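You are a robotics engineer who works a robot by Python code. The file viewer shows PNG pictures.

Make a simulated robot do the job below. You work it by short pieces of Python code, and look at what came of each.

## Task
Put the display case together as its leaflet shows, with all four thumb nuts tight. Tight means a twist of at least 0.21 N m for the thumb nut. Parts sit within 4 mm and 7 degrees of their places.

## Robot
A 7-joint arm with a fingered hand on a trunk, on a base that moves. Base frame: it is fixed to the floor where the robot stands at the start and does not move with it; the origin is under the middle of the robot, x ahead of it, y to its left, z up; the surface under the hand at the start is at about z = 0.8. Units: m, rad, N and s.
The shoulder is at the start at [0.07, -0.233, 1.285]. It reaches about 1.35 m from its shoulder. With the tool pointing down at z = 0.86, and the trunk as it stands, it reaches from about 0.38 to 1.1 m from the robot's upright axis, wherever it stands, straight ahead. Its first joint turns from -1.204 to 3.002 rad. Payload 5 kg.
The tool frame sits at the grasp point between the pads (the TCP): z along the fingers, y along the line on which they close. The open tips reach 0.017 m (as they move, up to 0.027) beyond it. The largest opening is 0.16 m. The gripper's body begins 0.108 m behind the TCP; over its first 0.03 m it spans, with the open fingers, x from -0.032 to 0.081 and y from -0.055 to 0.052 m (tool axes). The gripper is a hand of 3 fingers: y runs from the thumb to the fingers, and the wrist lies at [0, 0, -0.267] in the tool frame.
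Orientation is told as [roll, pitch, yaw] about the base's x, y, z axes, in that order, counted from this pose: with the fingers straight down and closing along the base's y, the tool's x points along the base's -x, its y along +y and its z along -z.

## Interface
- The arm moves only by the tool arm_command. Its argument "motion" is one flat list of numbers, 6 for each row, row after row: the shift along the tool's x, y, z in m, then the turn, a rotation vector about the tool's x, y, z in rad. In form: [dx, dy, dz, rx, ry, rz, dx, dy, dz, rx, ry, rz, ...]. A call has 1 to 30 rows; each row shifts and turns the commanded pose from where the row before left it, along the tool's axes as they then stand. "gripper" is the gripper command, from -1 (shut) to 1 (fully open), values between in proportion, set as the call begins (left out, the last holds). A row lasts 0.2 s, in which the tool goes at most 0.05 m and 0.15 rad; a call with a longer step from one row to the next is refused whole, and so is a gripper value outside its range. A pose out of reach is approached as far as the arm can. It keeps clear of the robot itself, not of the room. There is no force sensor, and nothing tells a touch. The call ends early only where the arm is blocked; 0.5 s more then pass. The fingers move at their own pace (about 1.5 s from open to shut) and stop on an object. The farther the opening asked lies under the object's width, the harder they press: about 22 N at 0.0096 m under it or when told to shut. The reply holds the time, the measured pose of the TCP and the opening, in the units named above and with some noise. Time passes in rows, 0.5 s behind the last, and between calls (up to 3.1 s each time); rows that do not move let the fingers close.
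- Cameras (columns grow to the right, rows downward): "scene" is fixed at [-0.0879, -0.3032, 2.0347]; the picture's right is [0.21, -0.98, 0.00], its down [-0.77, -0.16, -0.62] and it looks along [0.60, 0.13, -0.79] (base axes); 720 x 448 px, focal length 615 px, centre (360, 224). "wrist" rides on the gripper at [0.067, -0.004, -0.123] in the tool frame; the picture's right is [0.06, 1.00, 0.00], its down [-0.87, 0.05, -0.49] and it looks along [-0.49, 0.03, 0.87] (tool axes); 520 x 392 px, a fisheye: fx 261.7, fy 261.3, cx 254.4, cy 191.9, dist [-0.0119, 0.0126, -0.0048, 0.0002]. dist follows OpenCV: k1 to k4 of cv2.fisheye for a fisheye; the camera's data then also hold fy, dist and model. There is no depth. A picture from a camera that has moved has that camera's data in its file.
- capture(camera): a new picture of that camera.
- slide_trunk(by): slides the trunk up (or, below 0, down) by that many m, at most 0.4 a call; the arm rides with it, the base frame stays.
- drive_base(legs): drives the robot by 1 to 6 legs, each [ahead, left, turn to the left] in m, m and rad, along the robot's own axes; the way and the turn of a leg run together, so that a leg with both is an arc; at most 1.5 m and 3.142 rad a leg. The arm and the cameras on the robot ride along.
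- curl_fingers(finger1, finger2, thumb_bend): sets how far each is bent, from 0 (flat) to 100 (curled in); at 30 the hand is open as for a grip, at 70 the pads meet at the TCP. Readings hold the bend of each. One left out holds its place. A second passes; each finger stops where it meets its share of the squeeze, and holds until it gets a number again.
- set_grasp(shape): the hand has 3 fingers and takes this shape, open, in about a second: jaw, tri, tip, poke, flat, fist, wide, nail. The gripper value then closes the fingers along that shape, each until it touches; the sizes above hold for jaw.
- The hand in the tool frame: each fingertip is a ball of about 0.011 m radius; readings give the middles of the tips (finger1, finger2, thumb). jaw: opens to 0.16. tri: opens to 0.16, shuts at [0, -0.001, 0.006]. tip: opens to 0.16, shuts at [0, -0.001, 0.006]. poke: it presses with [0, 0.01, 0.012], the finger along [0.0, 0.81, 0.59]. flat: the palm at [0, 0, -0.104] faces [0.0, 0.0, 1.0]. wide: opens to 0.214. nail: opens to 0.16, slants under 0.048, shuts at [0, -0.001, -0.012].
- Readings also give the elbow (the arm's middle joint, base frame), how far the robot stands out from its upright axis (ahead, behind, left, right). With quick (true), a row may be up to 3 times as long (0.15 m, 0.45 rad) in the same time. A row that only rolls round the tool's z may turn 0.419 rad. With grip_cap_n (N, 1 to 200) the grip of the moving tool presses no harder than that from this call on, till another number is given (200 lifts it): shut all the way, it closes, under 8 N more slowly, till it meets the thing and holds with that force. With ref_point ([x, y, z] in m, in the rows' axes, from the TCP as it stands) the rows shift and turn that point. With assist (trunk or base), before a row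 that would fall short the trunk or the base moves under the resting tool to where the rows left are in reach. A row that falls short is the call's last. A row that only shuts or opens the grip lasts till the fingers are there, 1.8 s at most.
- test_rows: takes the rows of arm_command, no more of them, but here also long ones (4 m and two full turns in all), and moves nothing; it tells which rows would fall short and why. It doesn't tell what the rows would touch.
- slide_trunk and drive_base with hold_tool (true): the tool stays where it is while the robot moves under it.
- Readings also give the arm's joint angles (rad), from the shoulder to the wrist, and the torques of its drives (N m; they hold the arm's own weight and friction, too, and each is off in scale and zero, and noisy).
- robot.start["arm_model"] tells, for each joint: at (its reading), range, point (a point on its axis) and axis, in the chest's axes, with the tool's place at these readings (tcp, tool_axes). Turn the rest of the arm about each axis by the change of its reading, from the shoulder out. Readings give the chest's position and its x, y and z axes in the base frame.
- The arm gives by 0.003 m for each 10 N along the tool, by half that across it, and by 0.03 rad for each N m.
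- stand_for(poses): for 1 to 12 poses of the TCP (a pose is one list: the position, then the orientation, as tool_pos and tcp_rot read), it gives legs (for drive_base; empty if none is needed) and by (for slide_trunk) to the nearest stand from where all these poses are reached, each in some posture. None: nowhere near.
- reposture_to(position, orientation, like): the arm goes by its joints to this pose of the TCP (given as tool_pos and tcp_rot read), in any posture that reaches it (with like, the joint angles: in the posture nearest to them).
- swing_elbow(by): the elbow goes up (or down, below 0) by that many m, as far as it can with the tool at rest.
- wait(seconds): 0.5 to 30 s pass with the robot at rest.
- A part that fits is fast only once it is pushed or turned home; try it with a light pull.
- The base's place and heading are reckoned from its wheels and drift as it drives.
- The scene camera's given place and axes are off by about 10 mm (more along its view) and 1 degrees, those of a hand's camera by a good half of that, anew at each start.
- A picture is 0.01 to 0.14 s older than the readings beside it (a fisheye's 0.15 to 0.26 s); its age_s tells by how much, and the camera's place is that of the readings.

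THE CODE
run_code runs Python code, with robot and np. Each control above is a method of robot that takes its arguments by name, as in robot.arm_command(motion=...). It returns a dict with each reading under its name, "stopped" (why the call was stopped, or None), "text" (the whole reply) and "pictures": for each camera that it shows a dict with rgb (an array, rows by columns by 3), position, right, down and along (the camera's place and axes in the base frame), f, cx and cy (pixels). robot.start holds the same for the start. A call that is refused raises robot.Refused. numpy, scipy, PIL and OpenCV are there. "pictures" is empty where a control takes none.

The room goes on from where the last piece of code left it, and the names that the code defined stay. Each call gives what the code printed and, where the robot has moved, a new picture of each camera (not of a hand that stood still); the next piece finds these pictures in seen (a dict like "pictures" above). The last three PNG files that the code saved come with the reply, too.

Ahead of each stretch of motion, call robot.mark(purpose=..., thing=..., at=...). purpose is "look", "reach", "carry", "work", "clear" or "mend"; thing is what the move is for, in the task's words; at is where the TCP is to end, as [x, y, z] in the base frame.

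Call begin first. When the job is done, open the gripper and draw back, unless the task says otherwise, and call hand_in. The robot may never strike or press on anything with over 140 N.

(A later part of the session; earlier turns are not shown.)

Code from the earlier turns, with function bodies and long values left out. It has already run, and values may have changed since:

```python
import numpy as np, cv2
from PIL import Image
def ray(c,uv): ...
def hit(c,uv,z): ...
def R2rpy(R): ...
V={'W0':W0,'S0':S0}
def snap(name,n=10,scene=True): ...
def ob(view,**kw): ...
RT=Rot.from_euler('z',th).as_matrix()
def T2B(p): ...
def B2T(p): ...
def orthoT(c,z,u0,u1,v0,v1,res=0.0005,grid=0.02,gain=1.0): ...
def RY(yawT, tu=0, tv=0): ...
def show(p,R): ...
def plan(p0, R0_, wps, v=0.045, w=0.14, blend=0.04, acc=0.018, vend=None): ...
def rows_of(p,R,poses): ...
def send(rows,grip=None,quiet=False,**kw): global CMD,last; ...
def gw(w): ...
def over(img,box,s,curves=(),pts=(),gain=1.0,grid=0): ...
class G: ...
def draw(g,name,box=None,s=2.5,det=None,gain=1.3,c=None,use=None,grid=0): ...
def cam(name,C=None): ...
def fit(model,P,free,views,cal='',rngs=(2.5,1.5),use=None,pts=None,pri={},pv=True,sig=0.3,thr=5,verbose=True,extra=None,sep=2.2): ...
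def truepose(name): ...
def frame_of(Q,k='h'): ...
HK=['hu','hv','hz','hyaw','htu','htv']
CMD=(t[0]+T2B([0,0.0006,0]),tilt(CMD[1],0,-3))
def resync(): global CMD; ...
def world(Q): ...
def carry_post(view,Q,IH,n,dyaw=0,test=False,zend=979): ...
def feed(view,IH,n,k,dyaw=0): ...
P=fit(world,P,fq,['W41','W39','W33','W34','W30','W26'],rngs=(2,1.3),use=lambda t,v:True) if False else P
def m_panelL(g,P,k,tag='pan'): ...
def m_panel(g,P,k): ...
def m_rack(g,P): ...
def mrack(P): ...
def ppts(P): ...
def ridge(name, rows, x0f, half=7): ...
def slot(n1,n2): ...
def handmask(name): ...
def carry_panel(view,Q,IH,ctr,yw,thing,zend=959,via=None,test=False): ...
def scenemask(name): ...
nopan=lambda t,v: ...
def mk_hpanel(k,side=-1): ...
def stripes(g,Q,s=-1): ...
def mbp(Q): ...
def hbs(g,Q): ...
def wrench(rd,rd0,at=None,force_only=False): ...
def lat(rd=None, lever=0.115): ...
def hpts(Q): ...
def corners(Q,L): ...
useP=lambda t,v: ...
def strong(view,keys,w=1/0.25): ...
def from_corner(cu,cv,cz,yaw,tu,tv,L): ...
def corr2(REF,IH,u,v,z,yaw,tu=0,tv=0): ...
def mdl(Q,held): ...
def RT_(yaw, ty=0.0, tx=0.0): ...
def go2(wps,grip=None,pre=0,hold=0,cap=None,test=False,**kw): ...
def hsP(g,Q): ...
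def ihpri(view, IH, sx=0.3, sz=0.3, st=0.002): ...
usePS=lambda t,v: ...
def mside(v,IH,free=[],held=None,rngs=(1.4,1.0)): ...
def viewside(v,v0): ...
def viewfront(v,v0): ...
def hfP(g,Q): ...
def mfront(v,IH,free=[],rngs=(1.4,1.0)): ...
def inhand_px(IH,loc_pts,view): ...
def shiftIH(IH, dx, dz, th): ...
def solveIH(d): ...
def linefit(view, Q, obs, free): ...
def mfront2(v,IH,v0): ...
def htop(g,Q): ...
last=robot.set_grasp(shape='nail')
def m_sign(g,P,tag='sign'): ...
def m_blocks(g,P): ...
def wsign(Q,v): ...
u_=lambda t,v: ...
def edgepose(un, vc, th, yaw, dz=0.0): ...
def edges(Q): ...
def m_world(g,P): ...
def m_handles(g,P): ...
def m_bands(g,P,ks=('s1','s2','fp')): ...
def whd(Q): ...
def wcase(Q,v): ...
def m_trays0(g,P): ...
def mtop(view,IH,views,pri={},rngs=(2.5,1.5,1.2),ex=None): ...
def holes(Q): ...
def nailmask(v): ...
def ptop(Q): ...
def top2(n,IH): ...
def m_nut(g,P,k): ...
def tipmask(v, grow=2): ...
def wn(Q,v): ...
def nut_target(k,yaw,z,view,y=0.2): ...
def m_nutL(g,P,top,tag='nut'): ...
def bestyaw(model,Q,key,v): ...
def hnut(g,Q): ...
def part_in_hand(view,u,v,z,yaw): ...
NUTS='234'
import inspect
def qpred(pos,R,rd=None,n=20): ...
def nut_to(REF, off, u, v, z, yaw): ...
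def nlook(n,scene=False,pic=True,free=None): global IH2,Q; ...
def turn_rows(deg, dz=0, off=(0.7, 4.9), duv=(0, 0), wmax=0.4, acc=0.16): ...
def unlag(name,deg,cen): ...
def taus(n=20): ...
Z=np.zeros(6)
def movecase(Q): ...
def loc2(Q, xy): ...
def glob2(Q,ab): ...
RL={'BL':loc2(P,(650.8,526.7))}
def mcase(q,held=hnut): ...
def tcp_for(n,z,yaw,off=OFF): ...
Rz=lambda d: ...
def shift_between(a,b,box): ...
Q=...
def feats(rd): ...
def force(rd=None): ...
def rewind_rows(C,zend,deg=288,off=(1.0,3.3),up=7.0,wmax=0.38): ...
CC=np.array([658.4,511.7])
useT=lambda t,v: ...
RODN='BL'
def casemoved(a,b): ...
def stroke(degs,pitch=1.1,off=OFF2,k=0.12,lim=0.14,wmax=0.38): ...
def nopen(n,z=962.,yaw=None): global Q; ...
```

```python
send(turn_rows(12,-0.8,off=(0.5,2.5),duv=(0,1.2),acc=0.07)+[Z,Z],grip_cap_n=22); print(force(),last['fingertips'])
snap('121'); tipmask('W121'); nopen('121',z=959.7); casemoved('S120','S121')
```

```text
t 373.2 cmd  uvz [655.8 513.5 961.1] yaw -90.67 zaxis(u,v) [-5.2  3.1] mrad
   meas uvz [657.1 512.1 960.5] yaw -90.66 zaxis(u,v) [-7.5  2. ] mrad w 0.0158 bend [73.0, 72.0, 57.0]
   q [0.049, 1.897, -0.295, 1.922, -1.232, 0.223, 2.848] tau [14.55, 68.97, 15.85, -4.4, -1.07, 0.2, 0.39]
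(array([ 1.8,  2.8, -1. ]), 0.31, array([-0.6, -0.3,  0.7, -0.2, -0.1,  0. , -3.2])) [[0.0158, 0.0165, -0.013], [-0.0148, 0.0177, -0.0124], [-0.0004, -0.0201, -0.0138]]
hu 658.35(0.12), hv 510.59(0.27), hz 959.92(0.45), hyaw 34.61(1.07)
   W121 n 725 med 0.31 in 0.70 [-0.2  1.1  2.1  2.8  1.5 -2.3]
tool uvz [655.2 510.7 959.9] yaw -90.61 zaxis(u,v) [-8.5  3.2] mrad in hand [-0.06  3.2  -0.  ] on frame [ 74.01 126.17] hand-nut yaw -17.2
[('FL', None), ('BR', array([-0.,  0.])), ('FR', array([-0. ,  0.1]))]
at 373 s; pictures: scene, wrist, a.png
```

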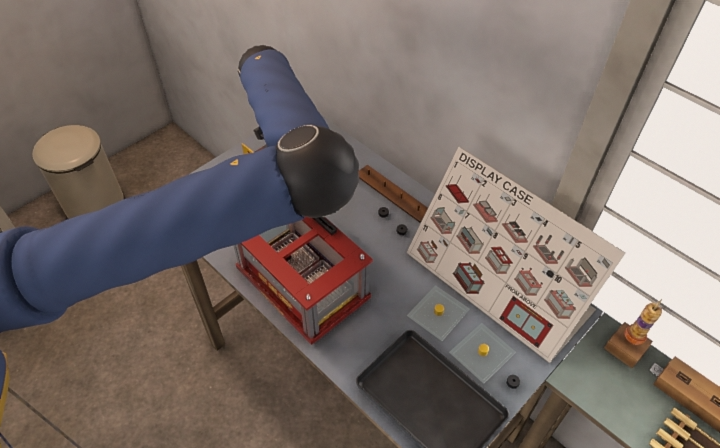

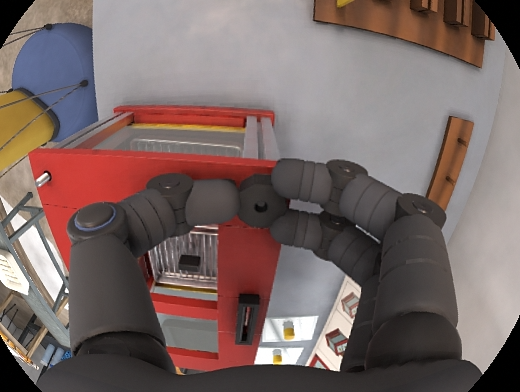

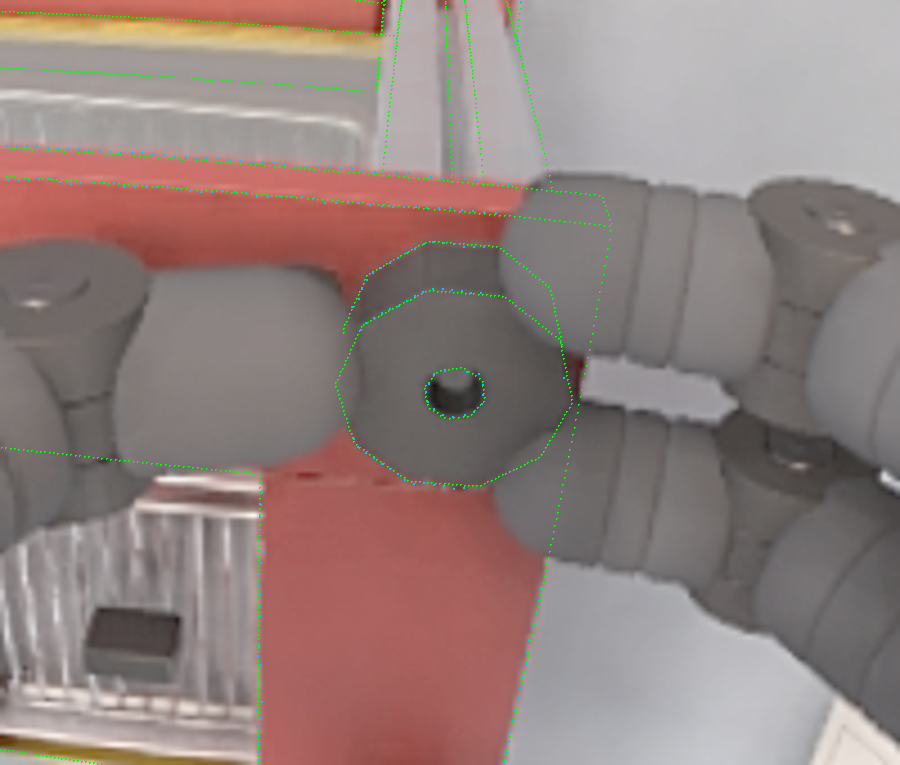

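```python
send(turn_rows(5,0,off=(0.3,2.8),acc=0.05)+[Z]); print(force(),last['fingertips'])
send([Z],quiet=True); print(force())
snap('122',scene=False); tipmask('W122'); nopen('122',z=959.7,yaw=34.)
```

```text
t 373.9 cmd  uvz [655.8 513.8 961.1] yaw -95.67 zaxis(u,v) [-5.2  3.1] mrad
   meas uvz [657.2 512.3 960.6] yaw -95.24 zaxis(u,v) [-5.9  6.5] mrad w 0.0158 bend [73.0, 72.0, 57.0]
   q [0.058, 1.888, -0.297, 1.92, -1.241, 0.218, 2.925] tau [15.45, 68.98, 17.65, -5.55, -0.6, 0.16, 0.24]
(array([ 1.1,  1.6, -2.9]), 0.16, array([-0.4,  0.3,  0.4,  1. , -0. , -0.3, -1.7])) [[0.0158, 0.0165, -0.013], [-0.0148, 0.0177, -0.0124], [0.0003, -0.0203, -0.0131]]
(array([ 0.4,  1.3, -2.2]), 0.26, array([-0.2,  0.1,  0.6,  1.4, -0.1, -0.5, -2.7]))
hu 658.17(0.13), hv 510.39(0.27), hz 960.11(0.44), hyaw 30.59(1.13)
   W122 n 774 med 0.28 in 0.71 [-0.7  1.6  0.3  0.5 -0.1  0.6]
tool uvz [655.1 511.  960.4] yaw -95.36 zaxis(u,v) [-6.7  2.8] mrad in hand [-0.34  3.13  0.3 ] on frame [ 73.84 125.97] hand-nut yaw -17.9
at 374 s; pictures: scene, wrist, a.png
```

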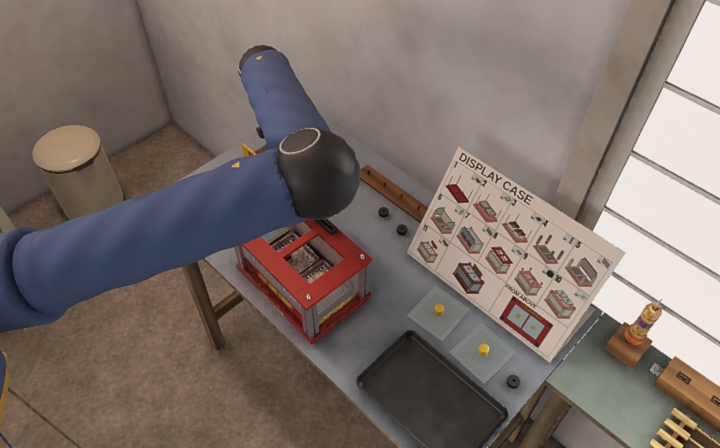

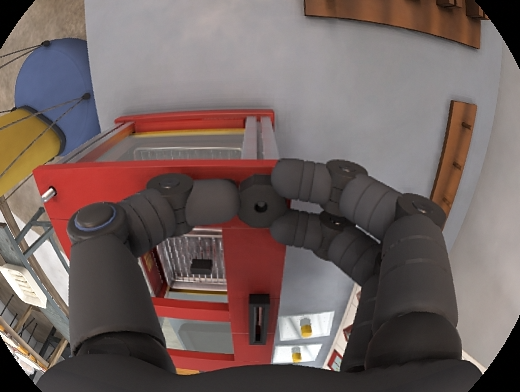

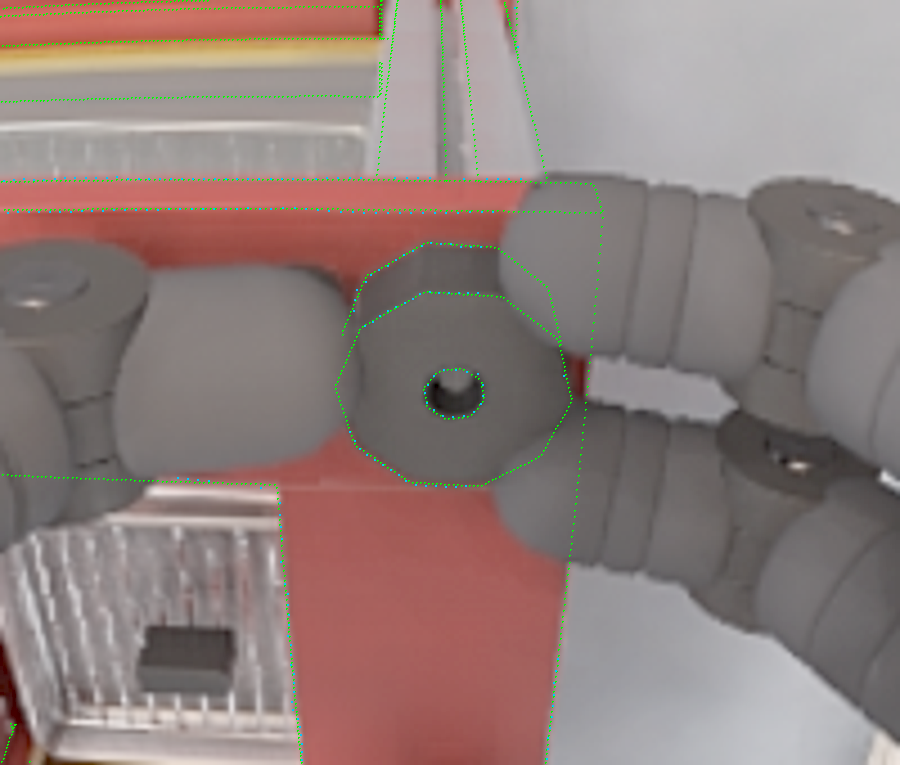

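```python
send([Z]+rewind_rows(np.array([658.9,513.0]),959.3,deg=90,off=(0.5,4.6),up=1.5)+[Z,Z],gw(0.038),quiet=True); print(force())
snap('123',scene=False); tipmask('W123'); nopen('123',z=959.9,yaw=30.6)
```

```text
(array([-0.4, -0.3,  0.9]), 0.03, array([-0.4,  0.5, -0. , -0.1,  0.1,  0.1, -0.4]))
hu 657.44(0.19), hv 510.29(0.08), hz 960.88(0.29), hyaw 32.24(0.81)
   W123 n 827 med 0.20 in 0.84 [-1.7  0.   0.7 -0.2  2.2 -3.6]
tool uvz [660.  504.1 958.8] yaw -5.55 zaxis(u,v) [-2.1 -1.1] mrad in hand [ 3.1   5.93 -2.11] on frame [ 73.12 125.84] hand-nut yaw -1.8
at 378 s; pictures: scene, wrist, a.png
```

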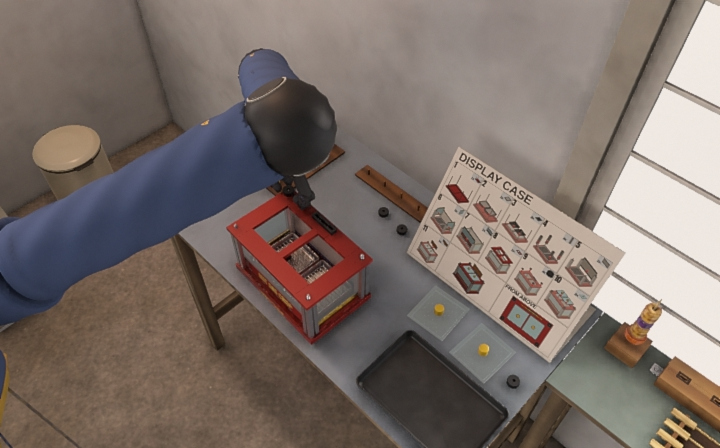

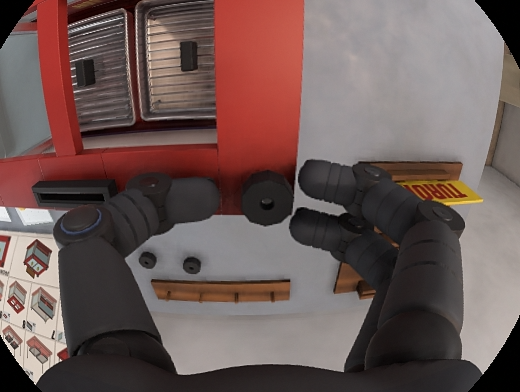

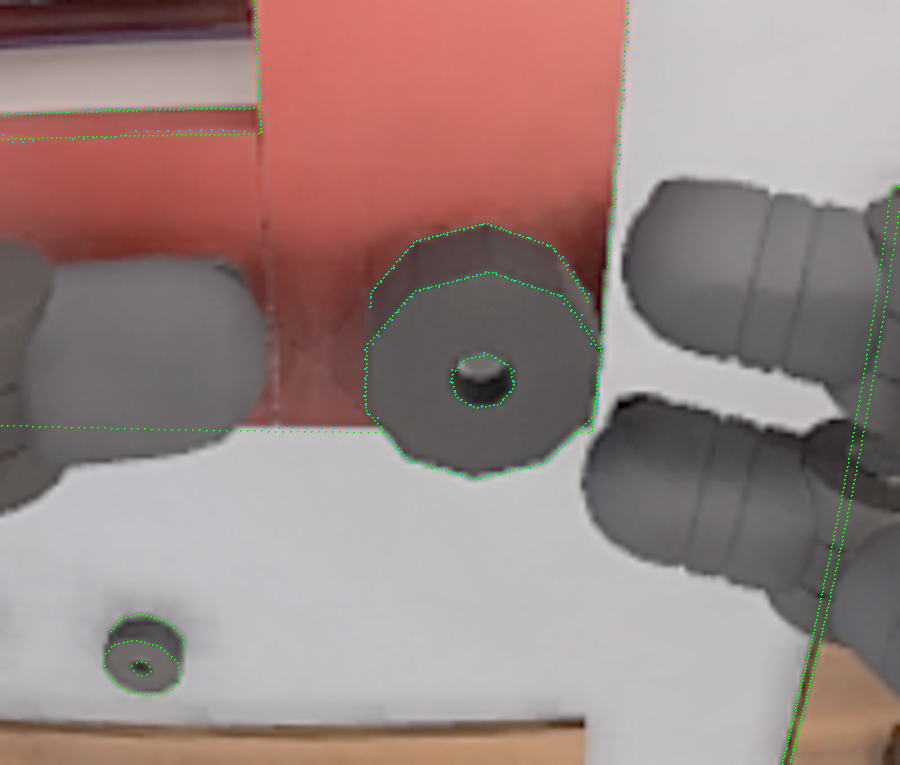

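```python
send([np.array([0.0019,0.0009,-0.0006,0,0,0]),Z,Z,Z],-1,grip_cap_n=22); print(force(),last['fingertips'])
send(turn_rows(20,0,off=(0.5,4.5),acc=0.09)+[Z,Z],quiet=True); print(force(),last['fingertips'])
snap('124',scene=False); tipmask('W124'); nopen('124',z=959.9)
```

```text
t 379.0 cmd  uvz [657.2 509.5 959.9] yaw -5.67 zaxis(u,v) [-5.2  3.1] mrad
   meas uvz [657.3 507.8 960.2] yaw -5.63 zaxis(u,v) [-3.1 -2.2] mrad w 0.0196 bend [71.0, 70.0, 57.0]
   q [-0.049, 2.03, -0.351, 1.937, -1.038, 0.284, 1.407] tau [15.45, 65.94, 15.93, -6.65, 0.44, 0.03, -0.01]
(array([-0.2, -1.1,  0.2]), -0.09, array([-0.3, -0.1,  0.4,  0.1, -0.1, -0.1,  0.8])) [[0.0149, 0.0206, -0.0122], [-0.0151, 0.0216, -0.0123], [0.0003, -0.0209, -0.0131]]
(array([-1.7,  2.2, -1.5]), 0.19, array([ 0.1, -0.4,  0.4,  0.2, -0.1, -0.1, -2. ])) [[0.0156, 0.0158, -0.0131], [-0.0146, 0.0188, -0.0113], [0.0006, -0.0187, -0.0138]]
hu 657.81(0.24), hv 510.41(0.14), hz 960.43(0.41), hyaw 28.47(1.22)
   W124 n 1190 med 0.21 in 0.81 [-1.5 -0.1  0.5 -0.3  2.2 -1.4]
tool uvz [655.7 506.9 958.5] yaw -25.27 zaxis(u,v) [-4.5  1.7] mrad in hand [-0.42  4.04 -1.9 ] on frame [ 73.48 125.98] hand-nut yaw -17.7
at 380 s; pictures: scene, wrist, a.png
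```

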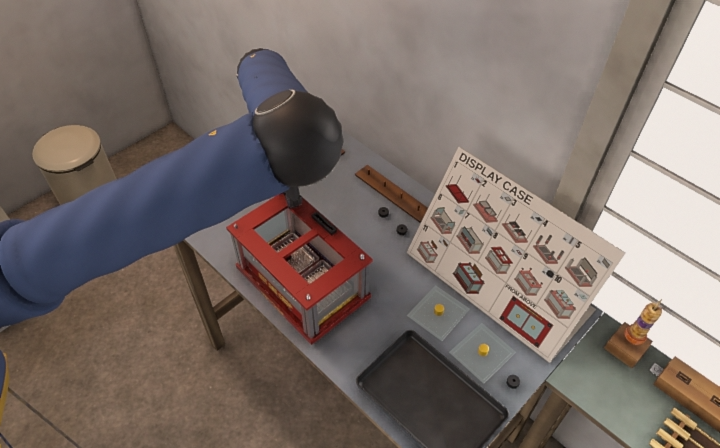

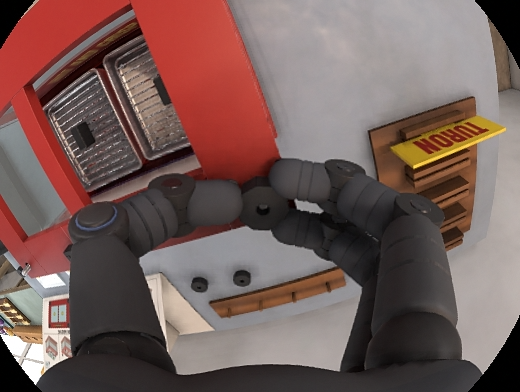

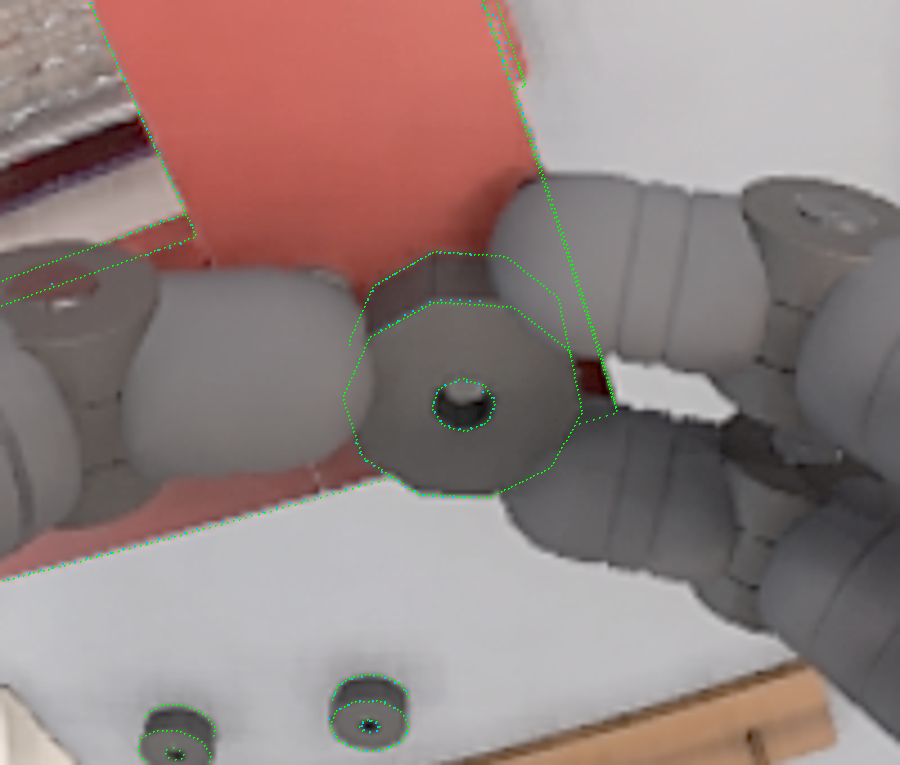

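```python
send(turn_rows(25,0,off=(0.0,4.2),acc=0.09),quiet=True); print(last['t'],force(),last['fingertips'])
send([Z],quiet=True); print(last['t'],force())
send([Z],quiet=True); print(last['t'],force())
snap('125',scene=False); tipmask('W125'); nopen('125',z=959.9)
```

```text
381.3 (array([ 0.8,  6.1, -4.7]), 0.22, array([ 0.6,  0.3, -0.7,  0.1,  0.1,  0. , -2.3])) [[0.0156, 0.0158, -0.0131], [-0.0146, 0.0188, -0.0113], [0.0006, -0.0187, -0.0138]]
381.5 (array([ 1.9,  6.2, -6. ]), 0.32, array([ 0.4, -0.4,  0.3,  0.5, -0.1, -0.2, -3.3]))
381.8 (array([ 1.7,  6.5, -5.8]), 0.36, array([ 0.1,  0.4, -0.1,  0.7,  0. , -0.2, -3.7]))
hu 657.68(0.20), hv 510.36(0.21), hz 960.32(0.42), hyaw 8.53(1.28)
   W125 n 1006 med 0.18 in 0.83 [-1.2  0.1  2.   0.6 -0.5 -2.2]
tool uvz [654.1 507.9 958.6] yaw -50.13 zaxis(u,v) [-4.4  0.7] mrad in hand [-0.4   4.38 -1.78] on frame [ 73.35 125.92] hand-nut yaw 13.3
at 382 s; pictures: scene, wrist, a.png
```

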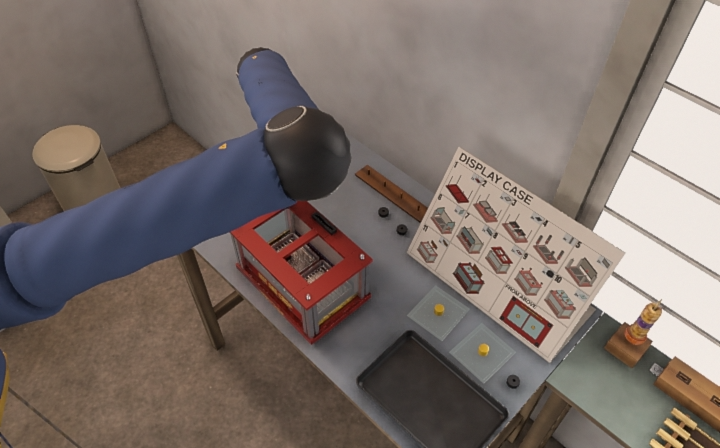

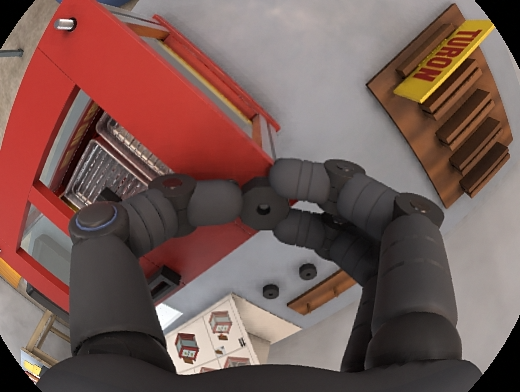

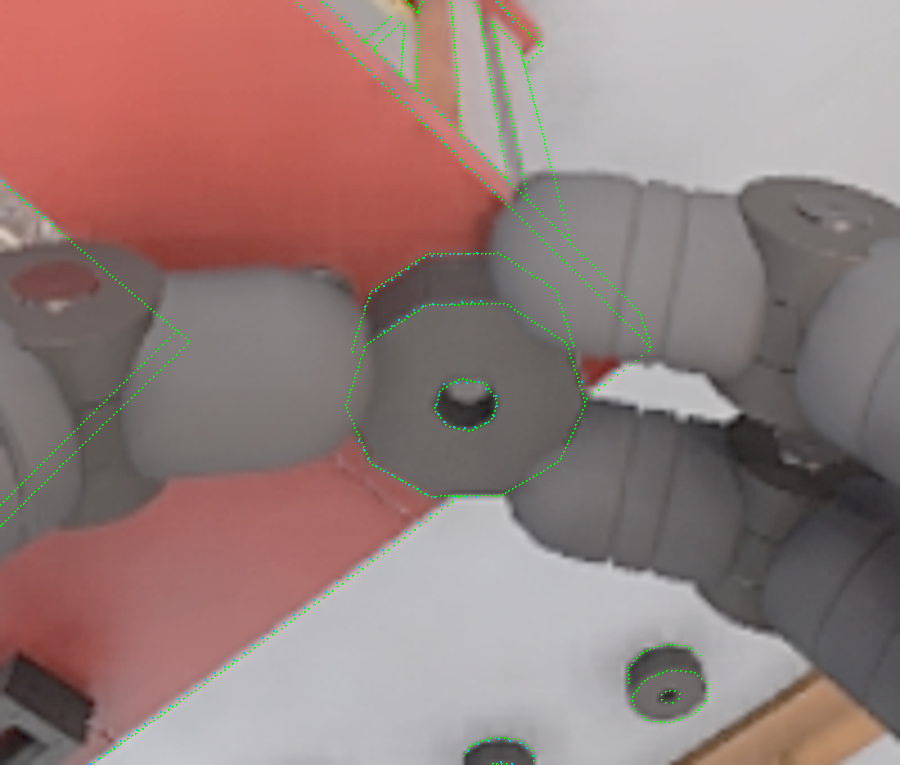

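```python
send(turn_rows(30,-0.5,off=(0.0,4.2),duv=(0.2,1.2),acc=0.09),quiet=True); print(last['t'],force(),last['fingertips'])
send([Z],quiet=True); print(last['t'],force())
send([Z],quiet=True); print(last['t'],force())
snap('126'); tipmask('W126'); nopen('126',z=959.9); casemoved('S120','S126')
```

```text
383.0 (array([ 4. ,  6.5, -3.3]), 0.21, array([-0.3,  0.5,  0. ,  0.5,  0. , -0.1, -2.2])) [[0.0156, 0.0123, -0.0134], [-0.0148, 0.0215, -0.0115], [0.0006, -0.0187, -0.0138]]
383.2 (array([ 4.4,  7.1, -3.7]), 0.37, array([-0.2,  0.7, -0.1,  0.5,  0.1, -0.1, -3.8]))
383.7 (array([ 4.8,  6.9, -3.7]), 0.18, array([ 0.4,  0.3, -0.2,  1. ,  0. , -0.3, -1.9]))
hu 658.07(0.12), hv 510.72(0.33), hz 960.26(0.48), hyaw 22.71(1.32)
   W126 n 817 med 0.27 in 0.80 [-1.2 -0.4  2.  -0.6 -0.2 -1.4]
tool uvz [653.3 511.5 958.7] yaw -80.35 zaxis(u,v) [-6.8 -0.6] mrad in hand [-1.58  4.58 -1.58] on frame [ 73.72 126.29] hand-nut yaw 4.9
[('FL', None), ('BR', array([-0.1, -0.1])), ('FR', array([0. , 0.2]))]
at 384 s; pictures: scene, wrist, a.png
```

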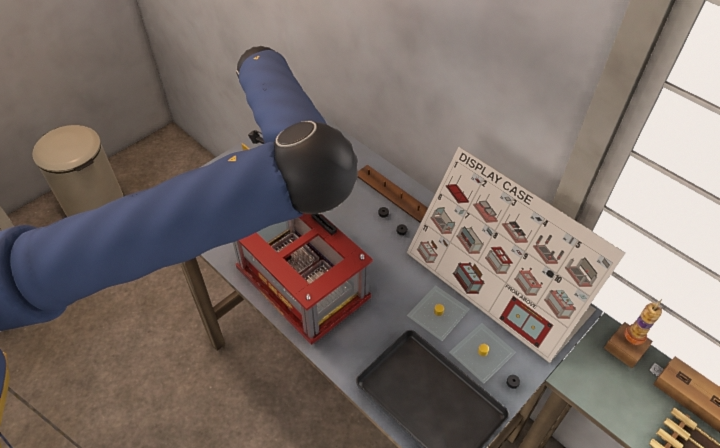

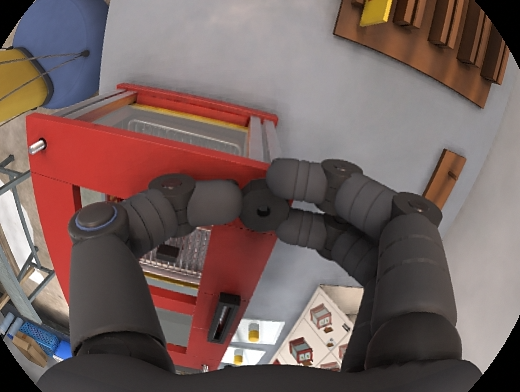

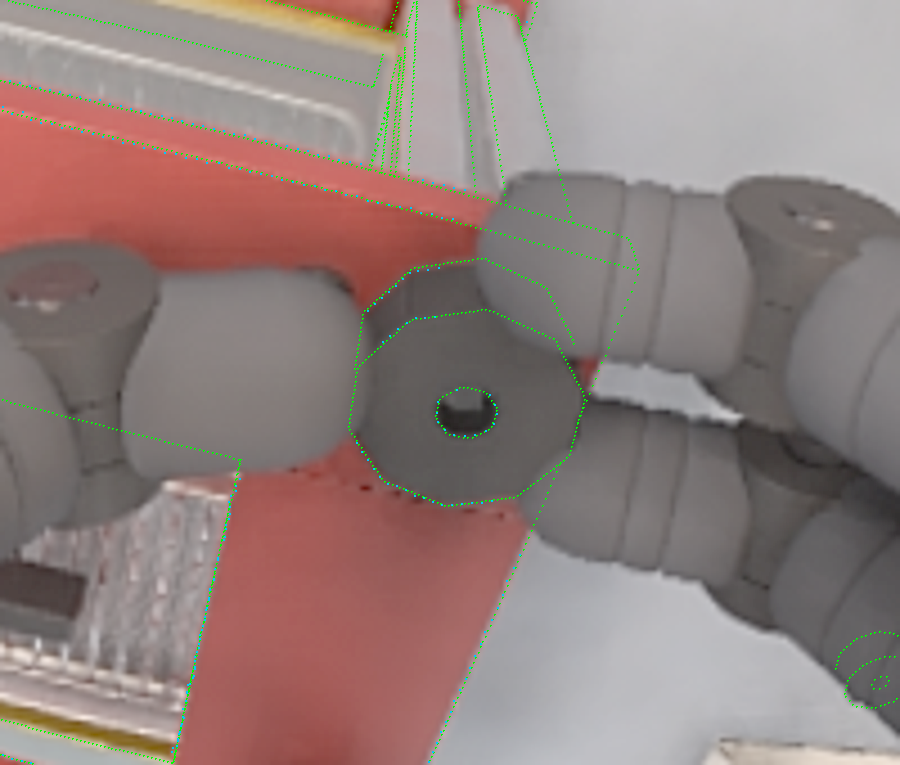

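```python
send([Z]+rewind_rows(np.array([658.0,512.6]),959.6,deg=103,off=(1.0,4.6),up=1.5)+[Z,Z],gw(0.038),quiet=True); print(force())
snap('127',scene=False); tipmask('W127'); nopen('127',z=959.9,yaw=23.)
```

```text
(array([-0.1,  0.1,  0.9]), 0.03, array([-0.9,  0.8, -0.1, -0.4,  0.1,  0.2, -0.4]))
hu 657.57(0.16), hv 509.82(0.12), hz 961.28(0.28), hyaw 24.28(0.77)
   W127 n 737 med 0.17 in 0.83 [-2.   0.3 -0.2 -0.1  2.  -1.9]
tool uvz [662.8 505.7 959.3] yaw 22.09 zaxis(u,v) [-5.1  1.3] mrad in hand [ 3.34  5.77 -1.99] on frame [ 73.26 125.38] hand-nut yaw -2.2
at 387 s; pictures: scene, wrist, a.png
```

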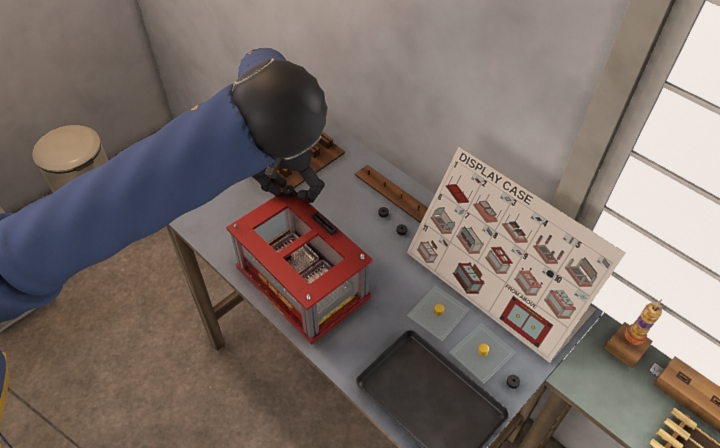

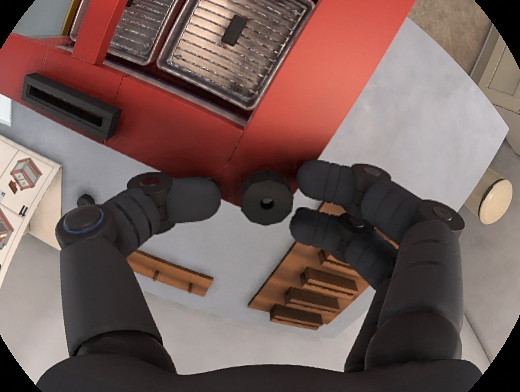

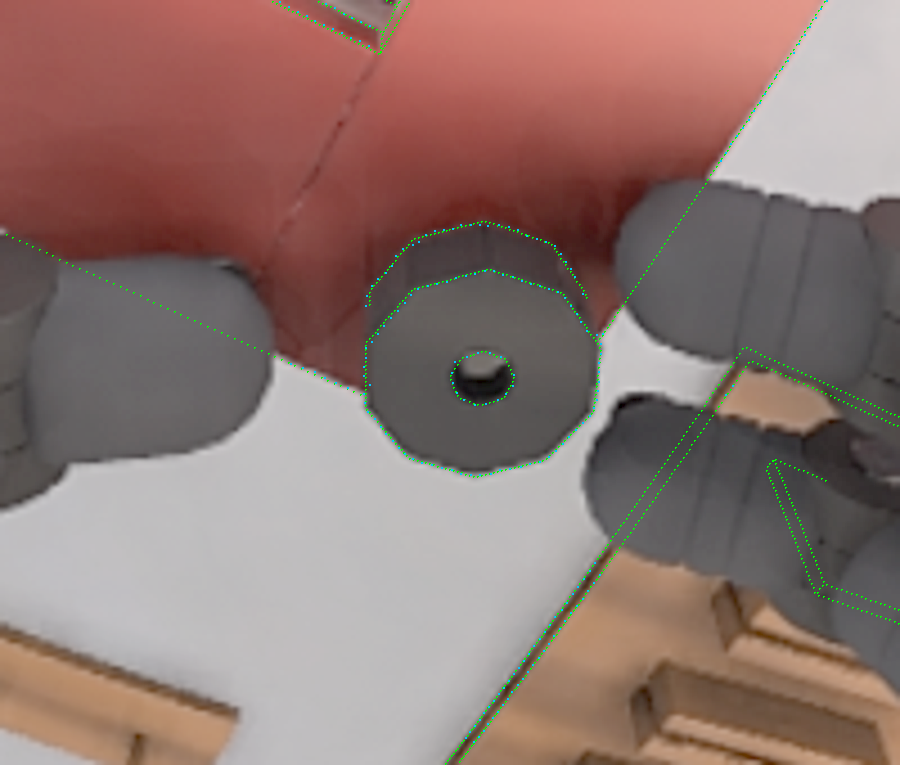

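```python
def twist(rd=None,off=(0.,4.3)):
    rd=rd or last; f,t7,_=force(rd); r=B2T(CMD[1]@np.array([off[0],off[1],0])*1e-3); return round(t7+0.02-(r[0]*f[1]-r[1]*f[0]),2)
def tread(n=2):
    o=[twist()]
    for i in range(n): send([Z],quiet=True); o.append(twist())
    print('t',last['t'],'twist',o,'F',force()[0],last['fingertips'],last['gripper_width']); return np.mean(o)
send([np.array([0.0008,0.0009,-0.0002,0,0,0]),Z,Z,Z],-1,grip_cap_n=200); print(force(),last['fingertips'])
send(turn_rows(50,-0.2,off=(1.0,4.5),acc=0.09),quiet=True); tread()
snap('128',scene=False); tipmask('W128'); nopen('128',z=959.9)
```

```text
t 388.6 cmd  uvz [659.6 509.3 959.8] yaw 22.33 zaxis(u,v) [-5.2  3.1] mrad
   meas uvz [659.9 508.  962.1] yaw 21.98 zaxis(u,v) [-5.5  0.5] mrad w 0.0199 bend [70.0, 70.0, 57.0]
   q [-0.086, 2.072, -0.368, 1.934, -0.97, 0.312, 0.939] tau [16.15, 64.54, 15.43, -7.48, 0.07, 0.12, 0.03]
(array([ 0.2, -0.2, -0.7]), -0.05, array([-0.3,  0.7, -0. ,  0.5,  0.1, -0.2,  0.4])) [[0.0147, 0.0217, -0.0106], [-0.0151, 0.0216, -0.0113], [0.0003, -0.021, -0.0133]]
t 390.8 twist [np.float64(0.15), np.float64(0.01), np.float64(0.02)] F [-1.7  3.9 -2. ] [[0.0147, 0.0127, -0.0135], [-0.0144, 0.0161, -0.0119], [0.0008, -0.0173, -0.0141]] 0.0109
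hu 657.83(0.30), hv 510.20(0.19), hz 960.18(0.55), hyaw 9.91(1.41)
   W128 n 1133 med 0.23 in 0.79 [-2.1  0.7  1.3  0.4  2.5 -2.4]
tool uvz [655.7 506.  958.8] yaw -27.61 zaxis(u,v) [-7.   0.7] mrad in hand [ 0.04  4.75 -1.43] on frame [ 73.51 125.77] hand-nut yaw -1.5
at 391 s; pictures: scene, wrist, a.png
```

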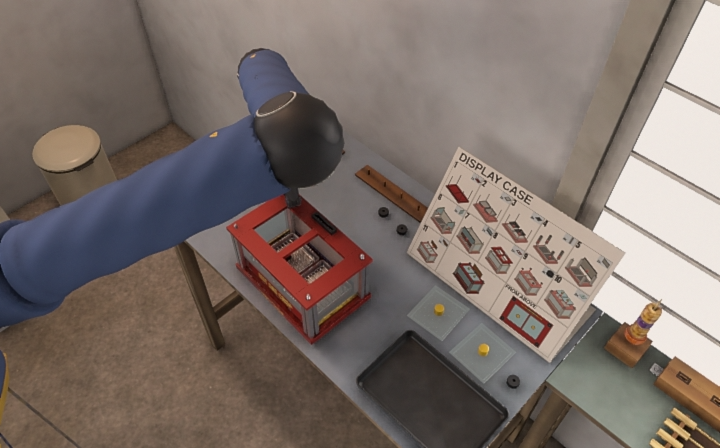

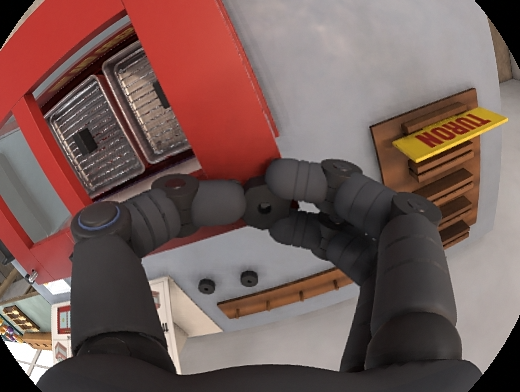

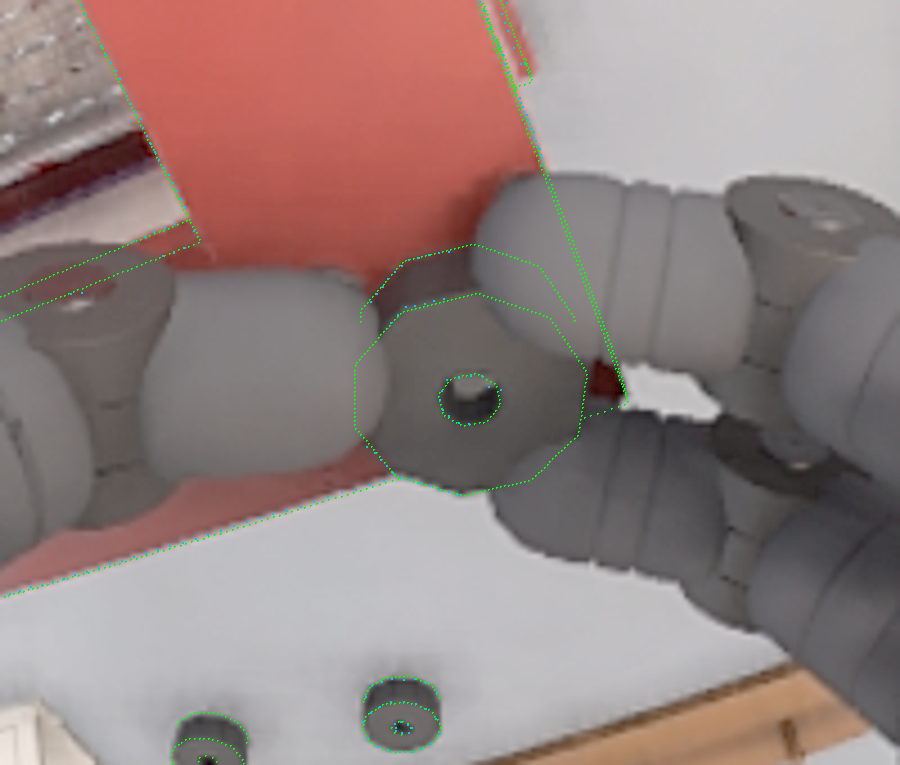

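```python
send(turn_rows(18,-0.2,off=(0.0,4.7),duv=(-0.2,0.4),acc=0.08),quiet=True); tread(3)
snap('129',scene=False); tipmask('W129'); nopen('129',z=959.9)
```

```text
t 392.8 twist [np.float64(0.31), np.float64(0.28), np.float64(0.23), np.float64(0.31)] F [ 0.5  6.4 -1.5] [[0.0153, 0.0102, -0.0143], [-0.0145, 0.0176, -0.0113], [0.0003, -0.0146, -0.0139]] 0.0077
hu 657.91(0.27), hv 510.10(0.27), hz 960.02(0.55), hyaw 10.87(1.89)
   W129 n 1023 med 0.20 in 0.86 [-1.5  0.3  1.7  0.6  0.1 -2.4]
tool uvz [654.  506.8 958.4] yaw -45.30 zaxis(u,v) [-3.4  2.3] mrad in hand [-0.44  5.09 -1.62] on frame [ 73.59 125.67] hand-nut yaw 15.8
at 393 s; pictures: scene, wrist, a.png
```

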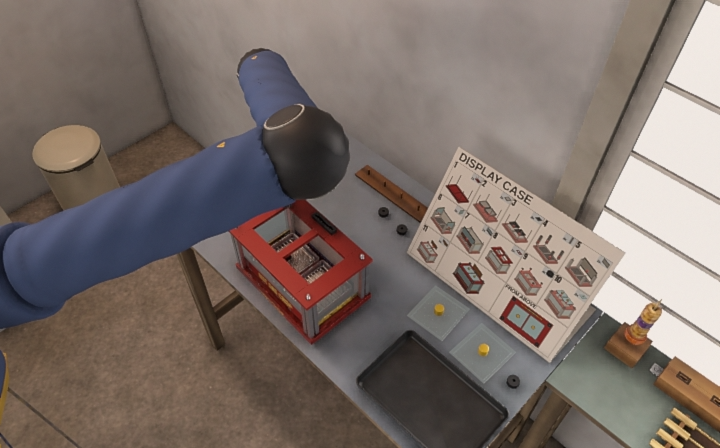

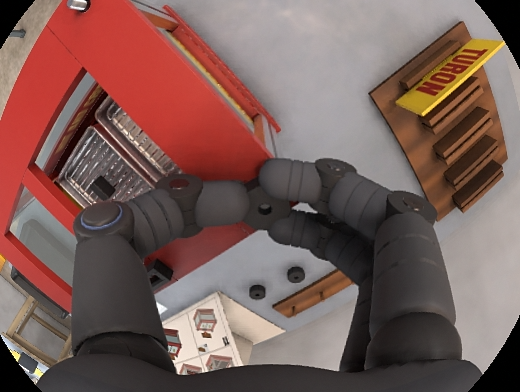

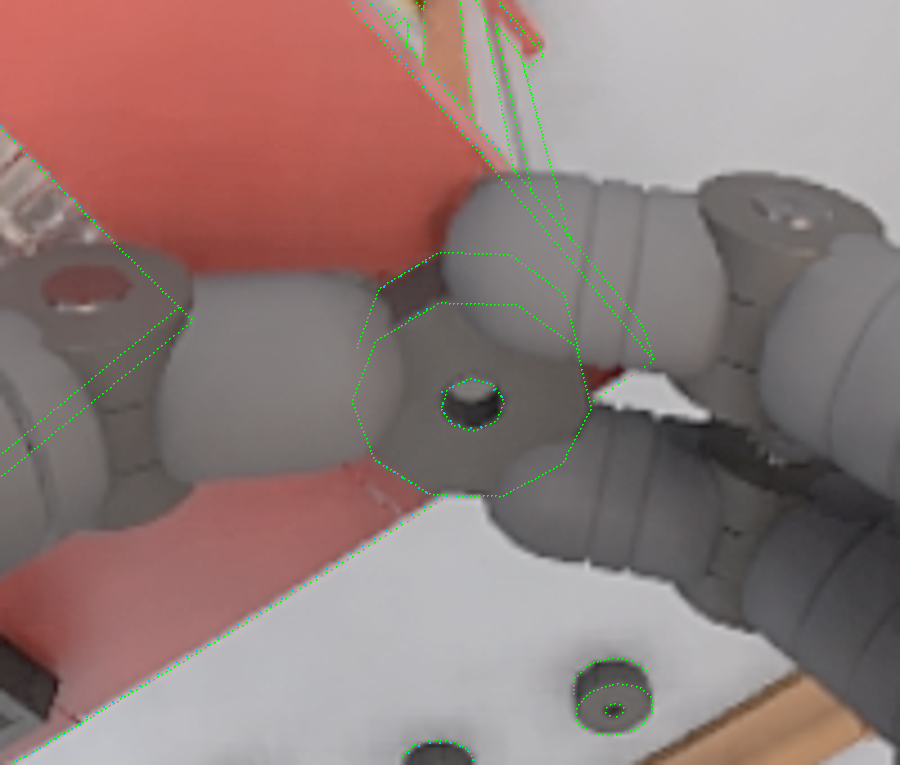

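```python
c=cam('W114'); tp,tR=truepose('W114')
Image.fromarray(over(V['W114']['rgb'],(40,140,480,280),2.3,gain=1.8,grid=20)).save('/tmp/a.png')
def onx(uv,x):
    d=tR.T@ray(c,np.array(uv,float)); o=tR.T@(c['position']-tp); return ((o+d*(x*1e-3-o[0])/d[0])*1e3).round(1)
print('f1 joint',onx((367,170),25),'knuckle',onx((437,213),27),'thumb joint',onx((152,181),12),'knuckle',onx((88,220),14))
im=ob if False else None
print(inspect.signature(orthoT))
Image.fromarray(over(V['W123']['rgb'],(0,200,330,330),3,gain=1.2,grid=20)).save('/tmp/b.png')
c2=cam('W123')
for uv in((152,280),(157,300),(290,280),(289,300)): print(uv,(B2T(hit(c2,np.array(uv,float),0.8035))*1e3).round(1))
```

```text
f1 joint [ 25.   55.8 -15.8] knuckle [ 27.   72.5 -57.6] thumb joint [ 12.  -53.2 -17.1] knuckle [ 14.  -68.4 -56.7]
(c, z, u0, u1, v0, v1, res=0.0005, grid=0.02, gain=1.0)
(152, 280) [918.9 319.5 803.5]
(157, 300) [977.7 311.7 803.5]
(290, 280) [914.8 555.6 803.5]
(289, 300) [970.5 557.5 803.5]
at 393 s; pictures: a.png, b.png
```

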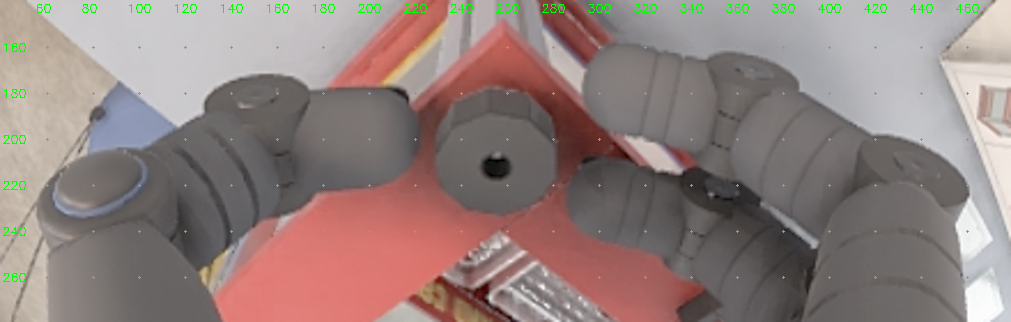

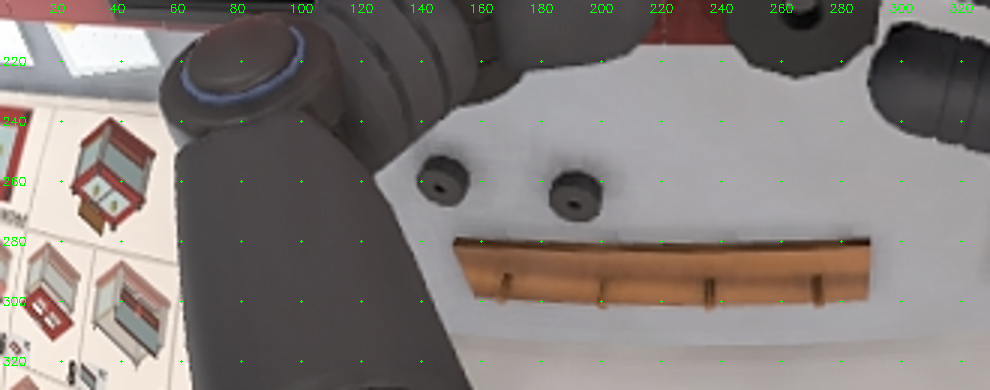

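```python
def go3(wps,grip=None,pre=0,hold=0,cap=None,test=False,**kw):
    wps=[(T2B(a[0]),a[1] if np.ndim(a[1]) else RY(a[1])) for a in wps]
    rows=[Z]*pre+rows_of(*CMD,plan(*CMD,wps,**kw))+[Z]*hold; ex={}
    if max(np.linalg.norm(r[3:]) for r in rows)>0.149: ex['quick']=True
    if test: print(len(rows),ex,robot.test_rows(motion=[float(x) for x in np.ravel(rows[:30])])['text']); return
    if cap: ex['grip_cap_n']=cap
    return send(rows,grip,**ex)
DONE={'BL':(73.6,125.7,10.)}
_mw1=m_world
def m_world(g,P):
    _mw1(g,P)
    for k,(a,b,y) in DONE.items():
        r=glob2(P,(a,b)); g.fr(r[0],r[1],960.1,y); m_nutL(g,P,16.3,'dn')
print(qpred(np.array([0.854,0.329,0.835]),RY(-89)))
p0=B2T(CMD[0]); tgt=np.array([P['n3u']-7.5+1.0,P['n3v']+1.0,833])*1e-3
wps=[(p0+[0,0,0.04],CMD[1]),(np.array([0.82,0.37,0.99]),RY(-80)),(tgt+[0,0,0.04],RY(-88)),(tgt,RY(-88))]
go3(wps,test=True,v=[0.015,0.045,0.04,0.025],blend=[0.012,0.06,0.02],pre=1)
```

```text
[-0.31  1.69 -0.13  1.23 -1.19  0.25  2.21]
15 {} every row is in reach
fingertips at the last pose, as now bent (base frame): [[0.912, -0.191, 0.849], [0.902, -0.22, 0.847], [0.883, -0.19, 0.849]]
at 393 s; pictures: scene, wrist
```

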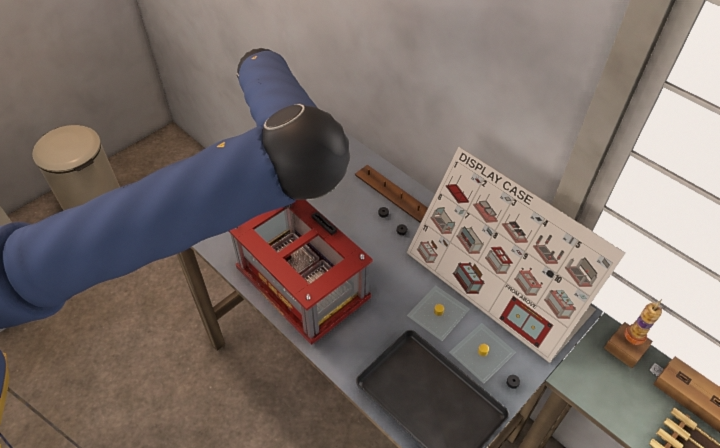

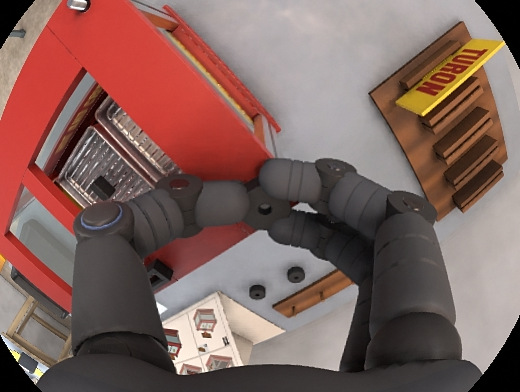

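```python
robot.mark(purpose='clear',thing='thumb nut',at=[float(x) for x in T2B(p0+[0,0,0.04])])
send([Z],gw(0.034),quiet=True); print(last['t'],last['gripper_width'],force())
robot.mark(purpose='reach',thing='thumb nut',at=[float(x) for x in T2B(tgt)])
go3(wps,v=[0.015,0.045,0.04,0.025],blend=[0.012,0.06,0.02],hold=2)
snap('130'); tipmask('W130'); casemoved('S126','S130')
def nfind(k,n):
    global Q
    v='W'+n; NU=NUTS
    fit(world,P,[],[v],rngs=(5,3),use=useT,verbose=False)
    Q=fit(world,P,[k+'u',k+'v'],[v],rngs=(4,2),use=useT,verbose=False)
    def only(q): g=G(); m_nut(g,q,k); return g.done()
    Q[k+'yaw']=bestyaw(only,Q,k+'yaw',v)
    Q=fit(world,Q,[k+'u',k+'v',k+'yaw'],[v],rngs=(2,1.3,1.3,1.3),use=useT)
    for x in('u','v','yaw'): P[k+x]=Q[k+x]
    print(show(*truepose(v))); Image.fromarray(draw(world(P),v,(100,40,420,330),3,det=fit.D[v],gain=1.5)).save('/tmp/a.png')
nfind('n3','130')
```

```text
394.2 0.0365 (array([-0.5, -0.3,  1.2]), -0.03, array([-0.1,  0.3, -0.3, -0.3,  0.1,  0.1,  0.2]))
t 398.1 cmd  uvz [855.8 330.4 833. ] yaw -88.00 zaxis(u,v) [-0.5  0.9] mrad
   meas uvz [856.3 328.9 834.1] yaw -88.20 zaxis(u,v) [ 0.6 -3.1] mrad w 0.0344 bend [66.0, 66.0, 51.0]
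   q [-0.274, 1.754, -0.244, 1.276, -1.112, 0.307, 2.255] tau [14.28, 81.63, 15.36, -6.79, 0.14, -0.06, 0.0]
[('FL', None), ('BR', array([0.1, 0.1])), ('FR', array([-0.,  0.]))]
n3u 862.71(0.13), n3v 329.40(0.13), n3yaw 23.97(1.01)
   W130 n 259 med 0.22 in 0.78 [-0.5  1.1  1.1 -1.  -1.5 -0.2]
uvz [854.3 325.8 833.7] yaw -88.26 zaxis(u,v) [-2.3 -4.7] mrad
at 398 s; pictures: scene, wrist, a.png
```

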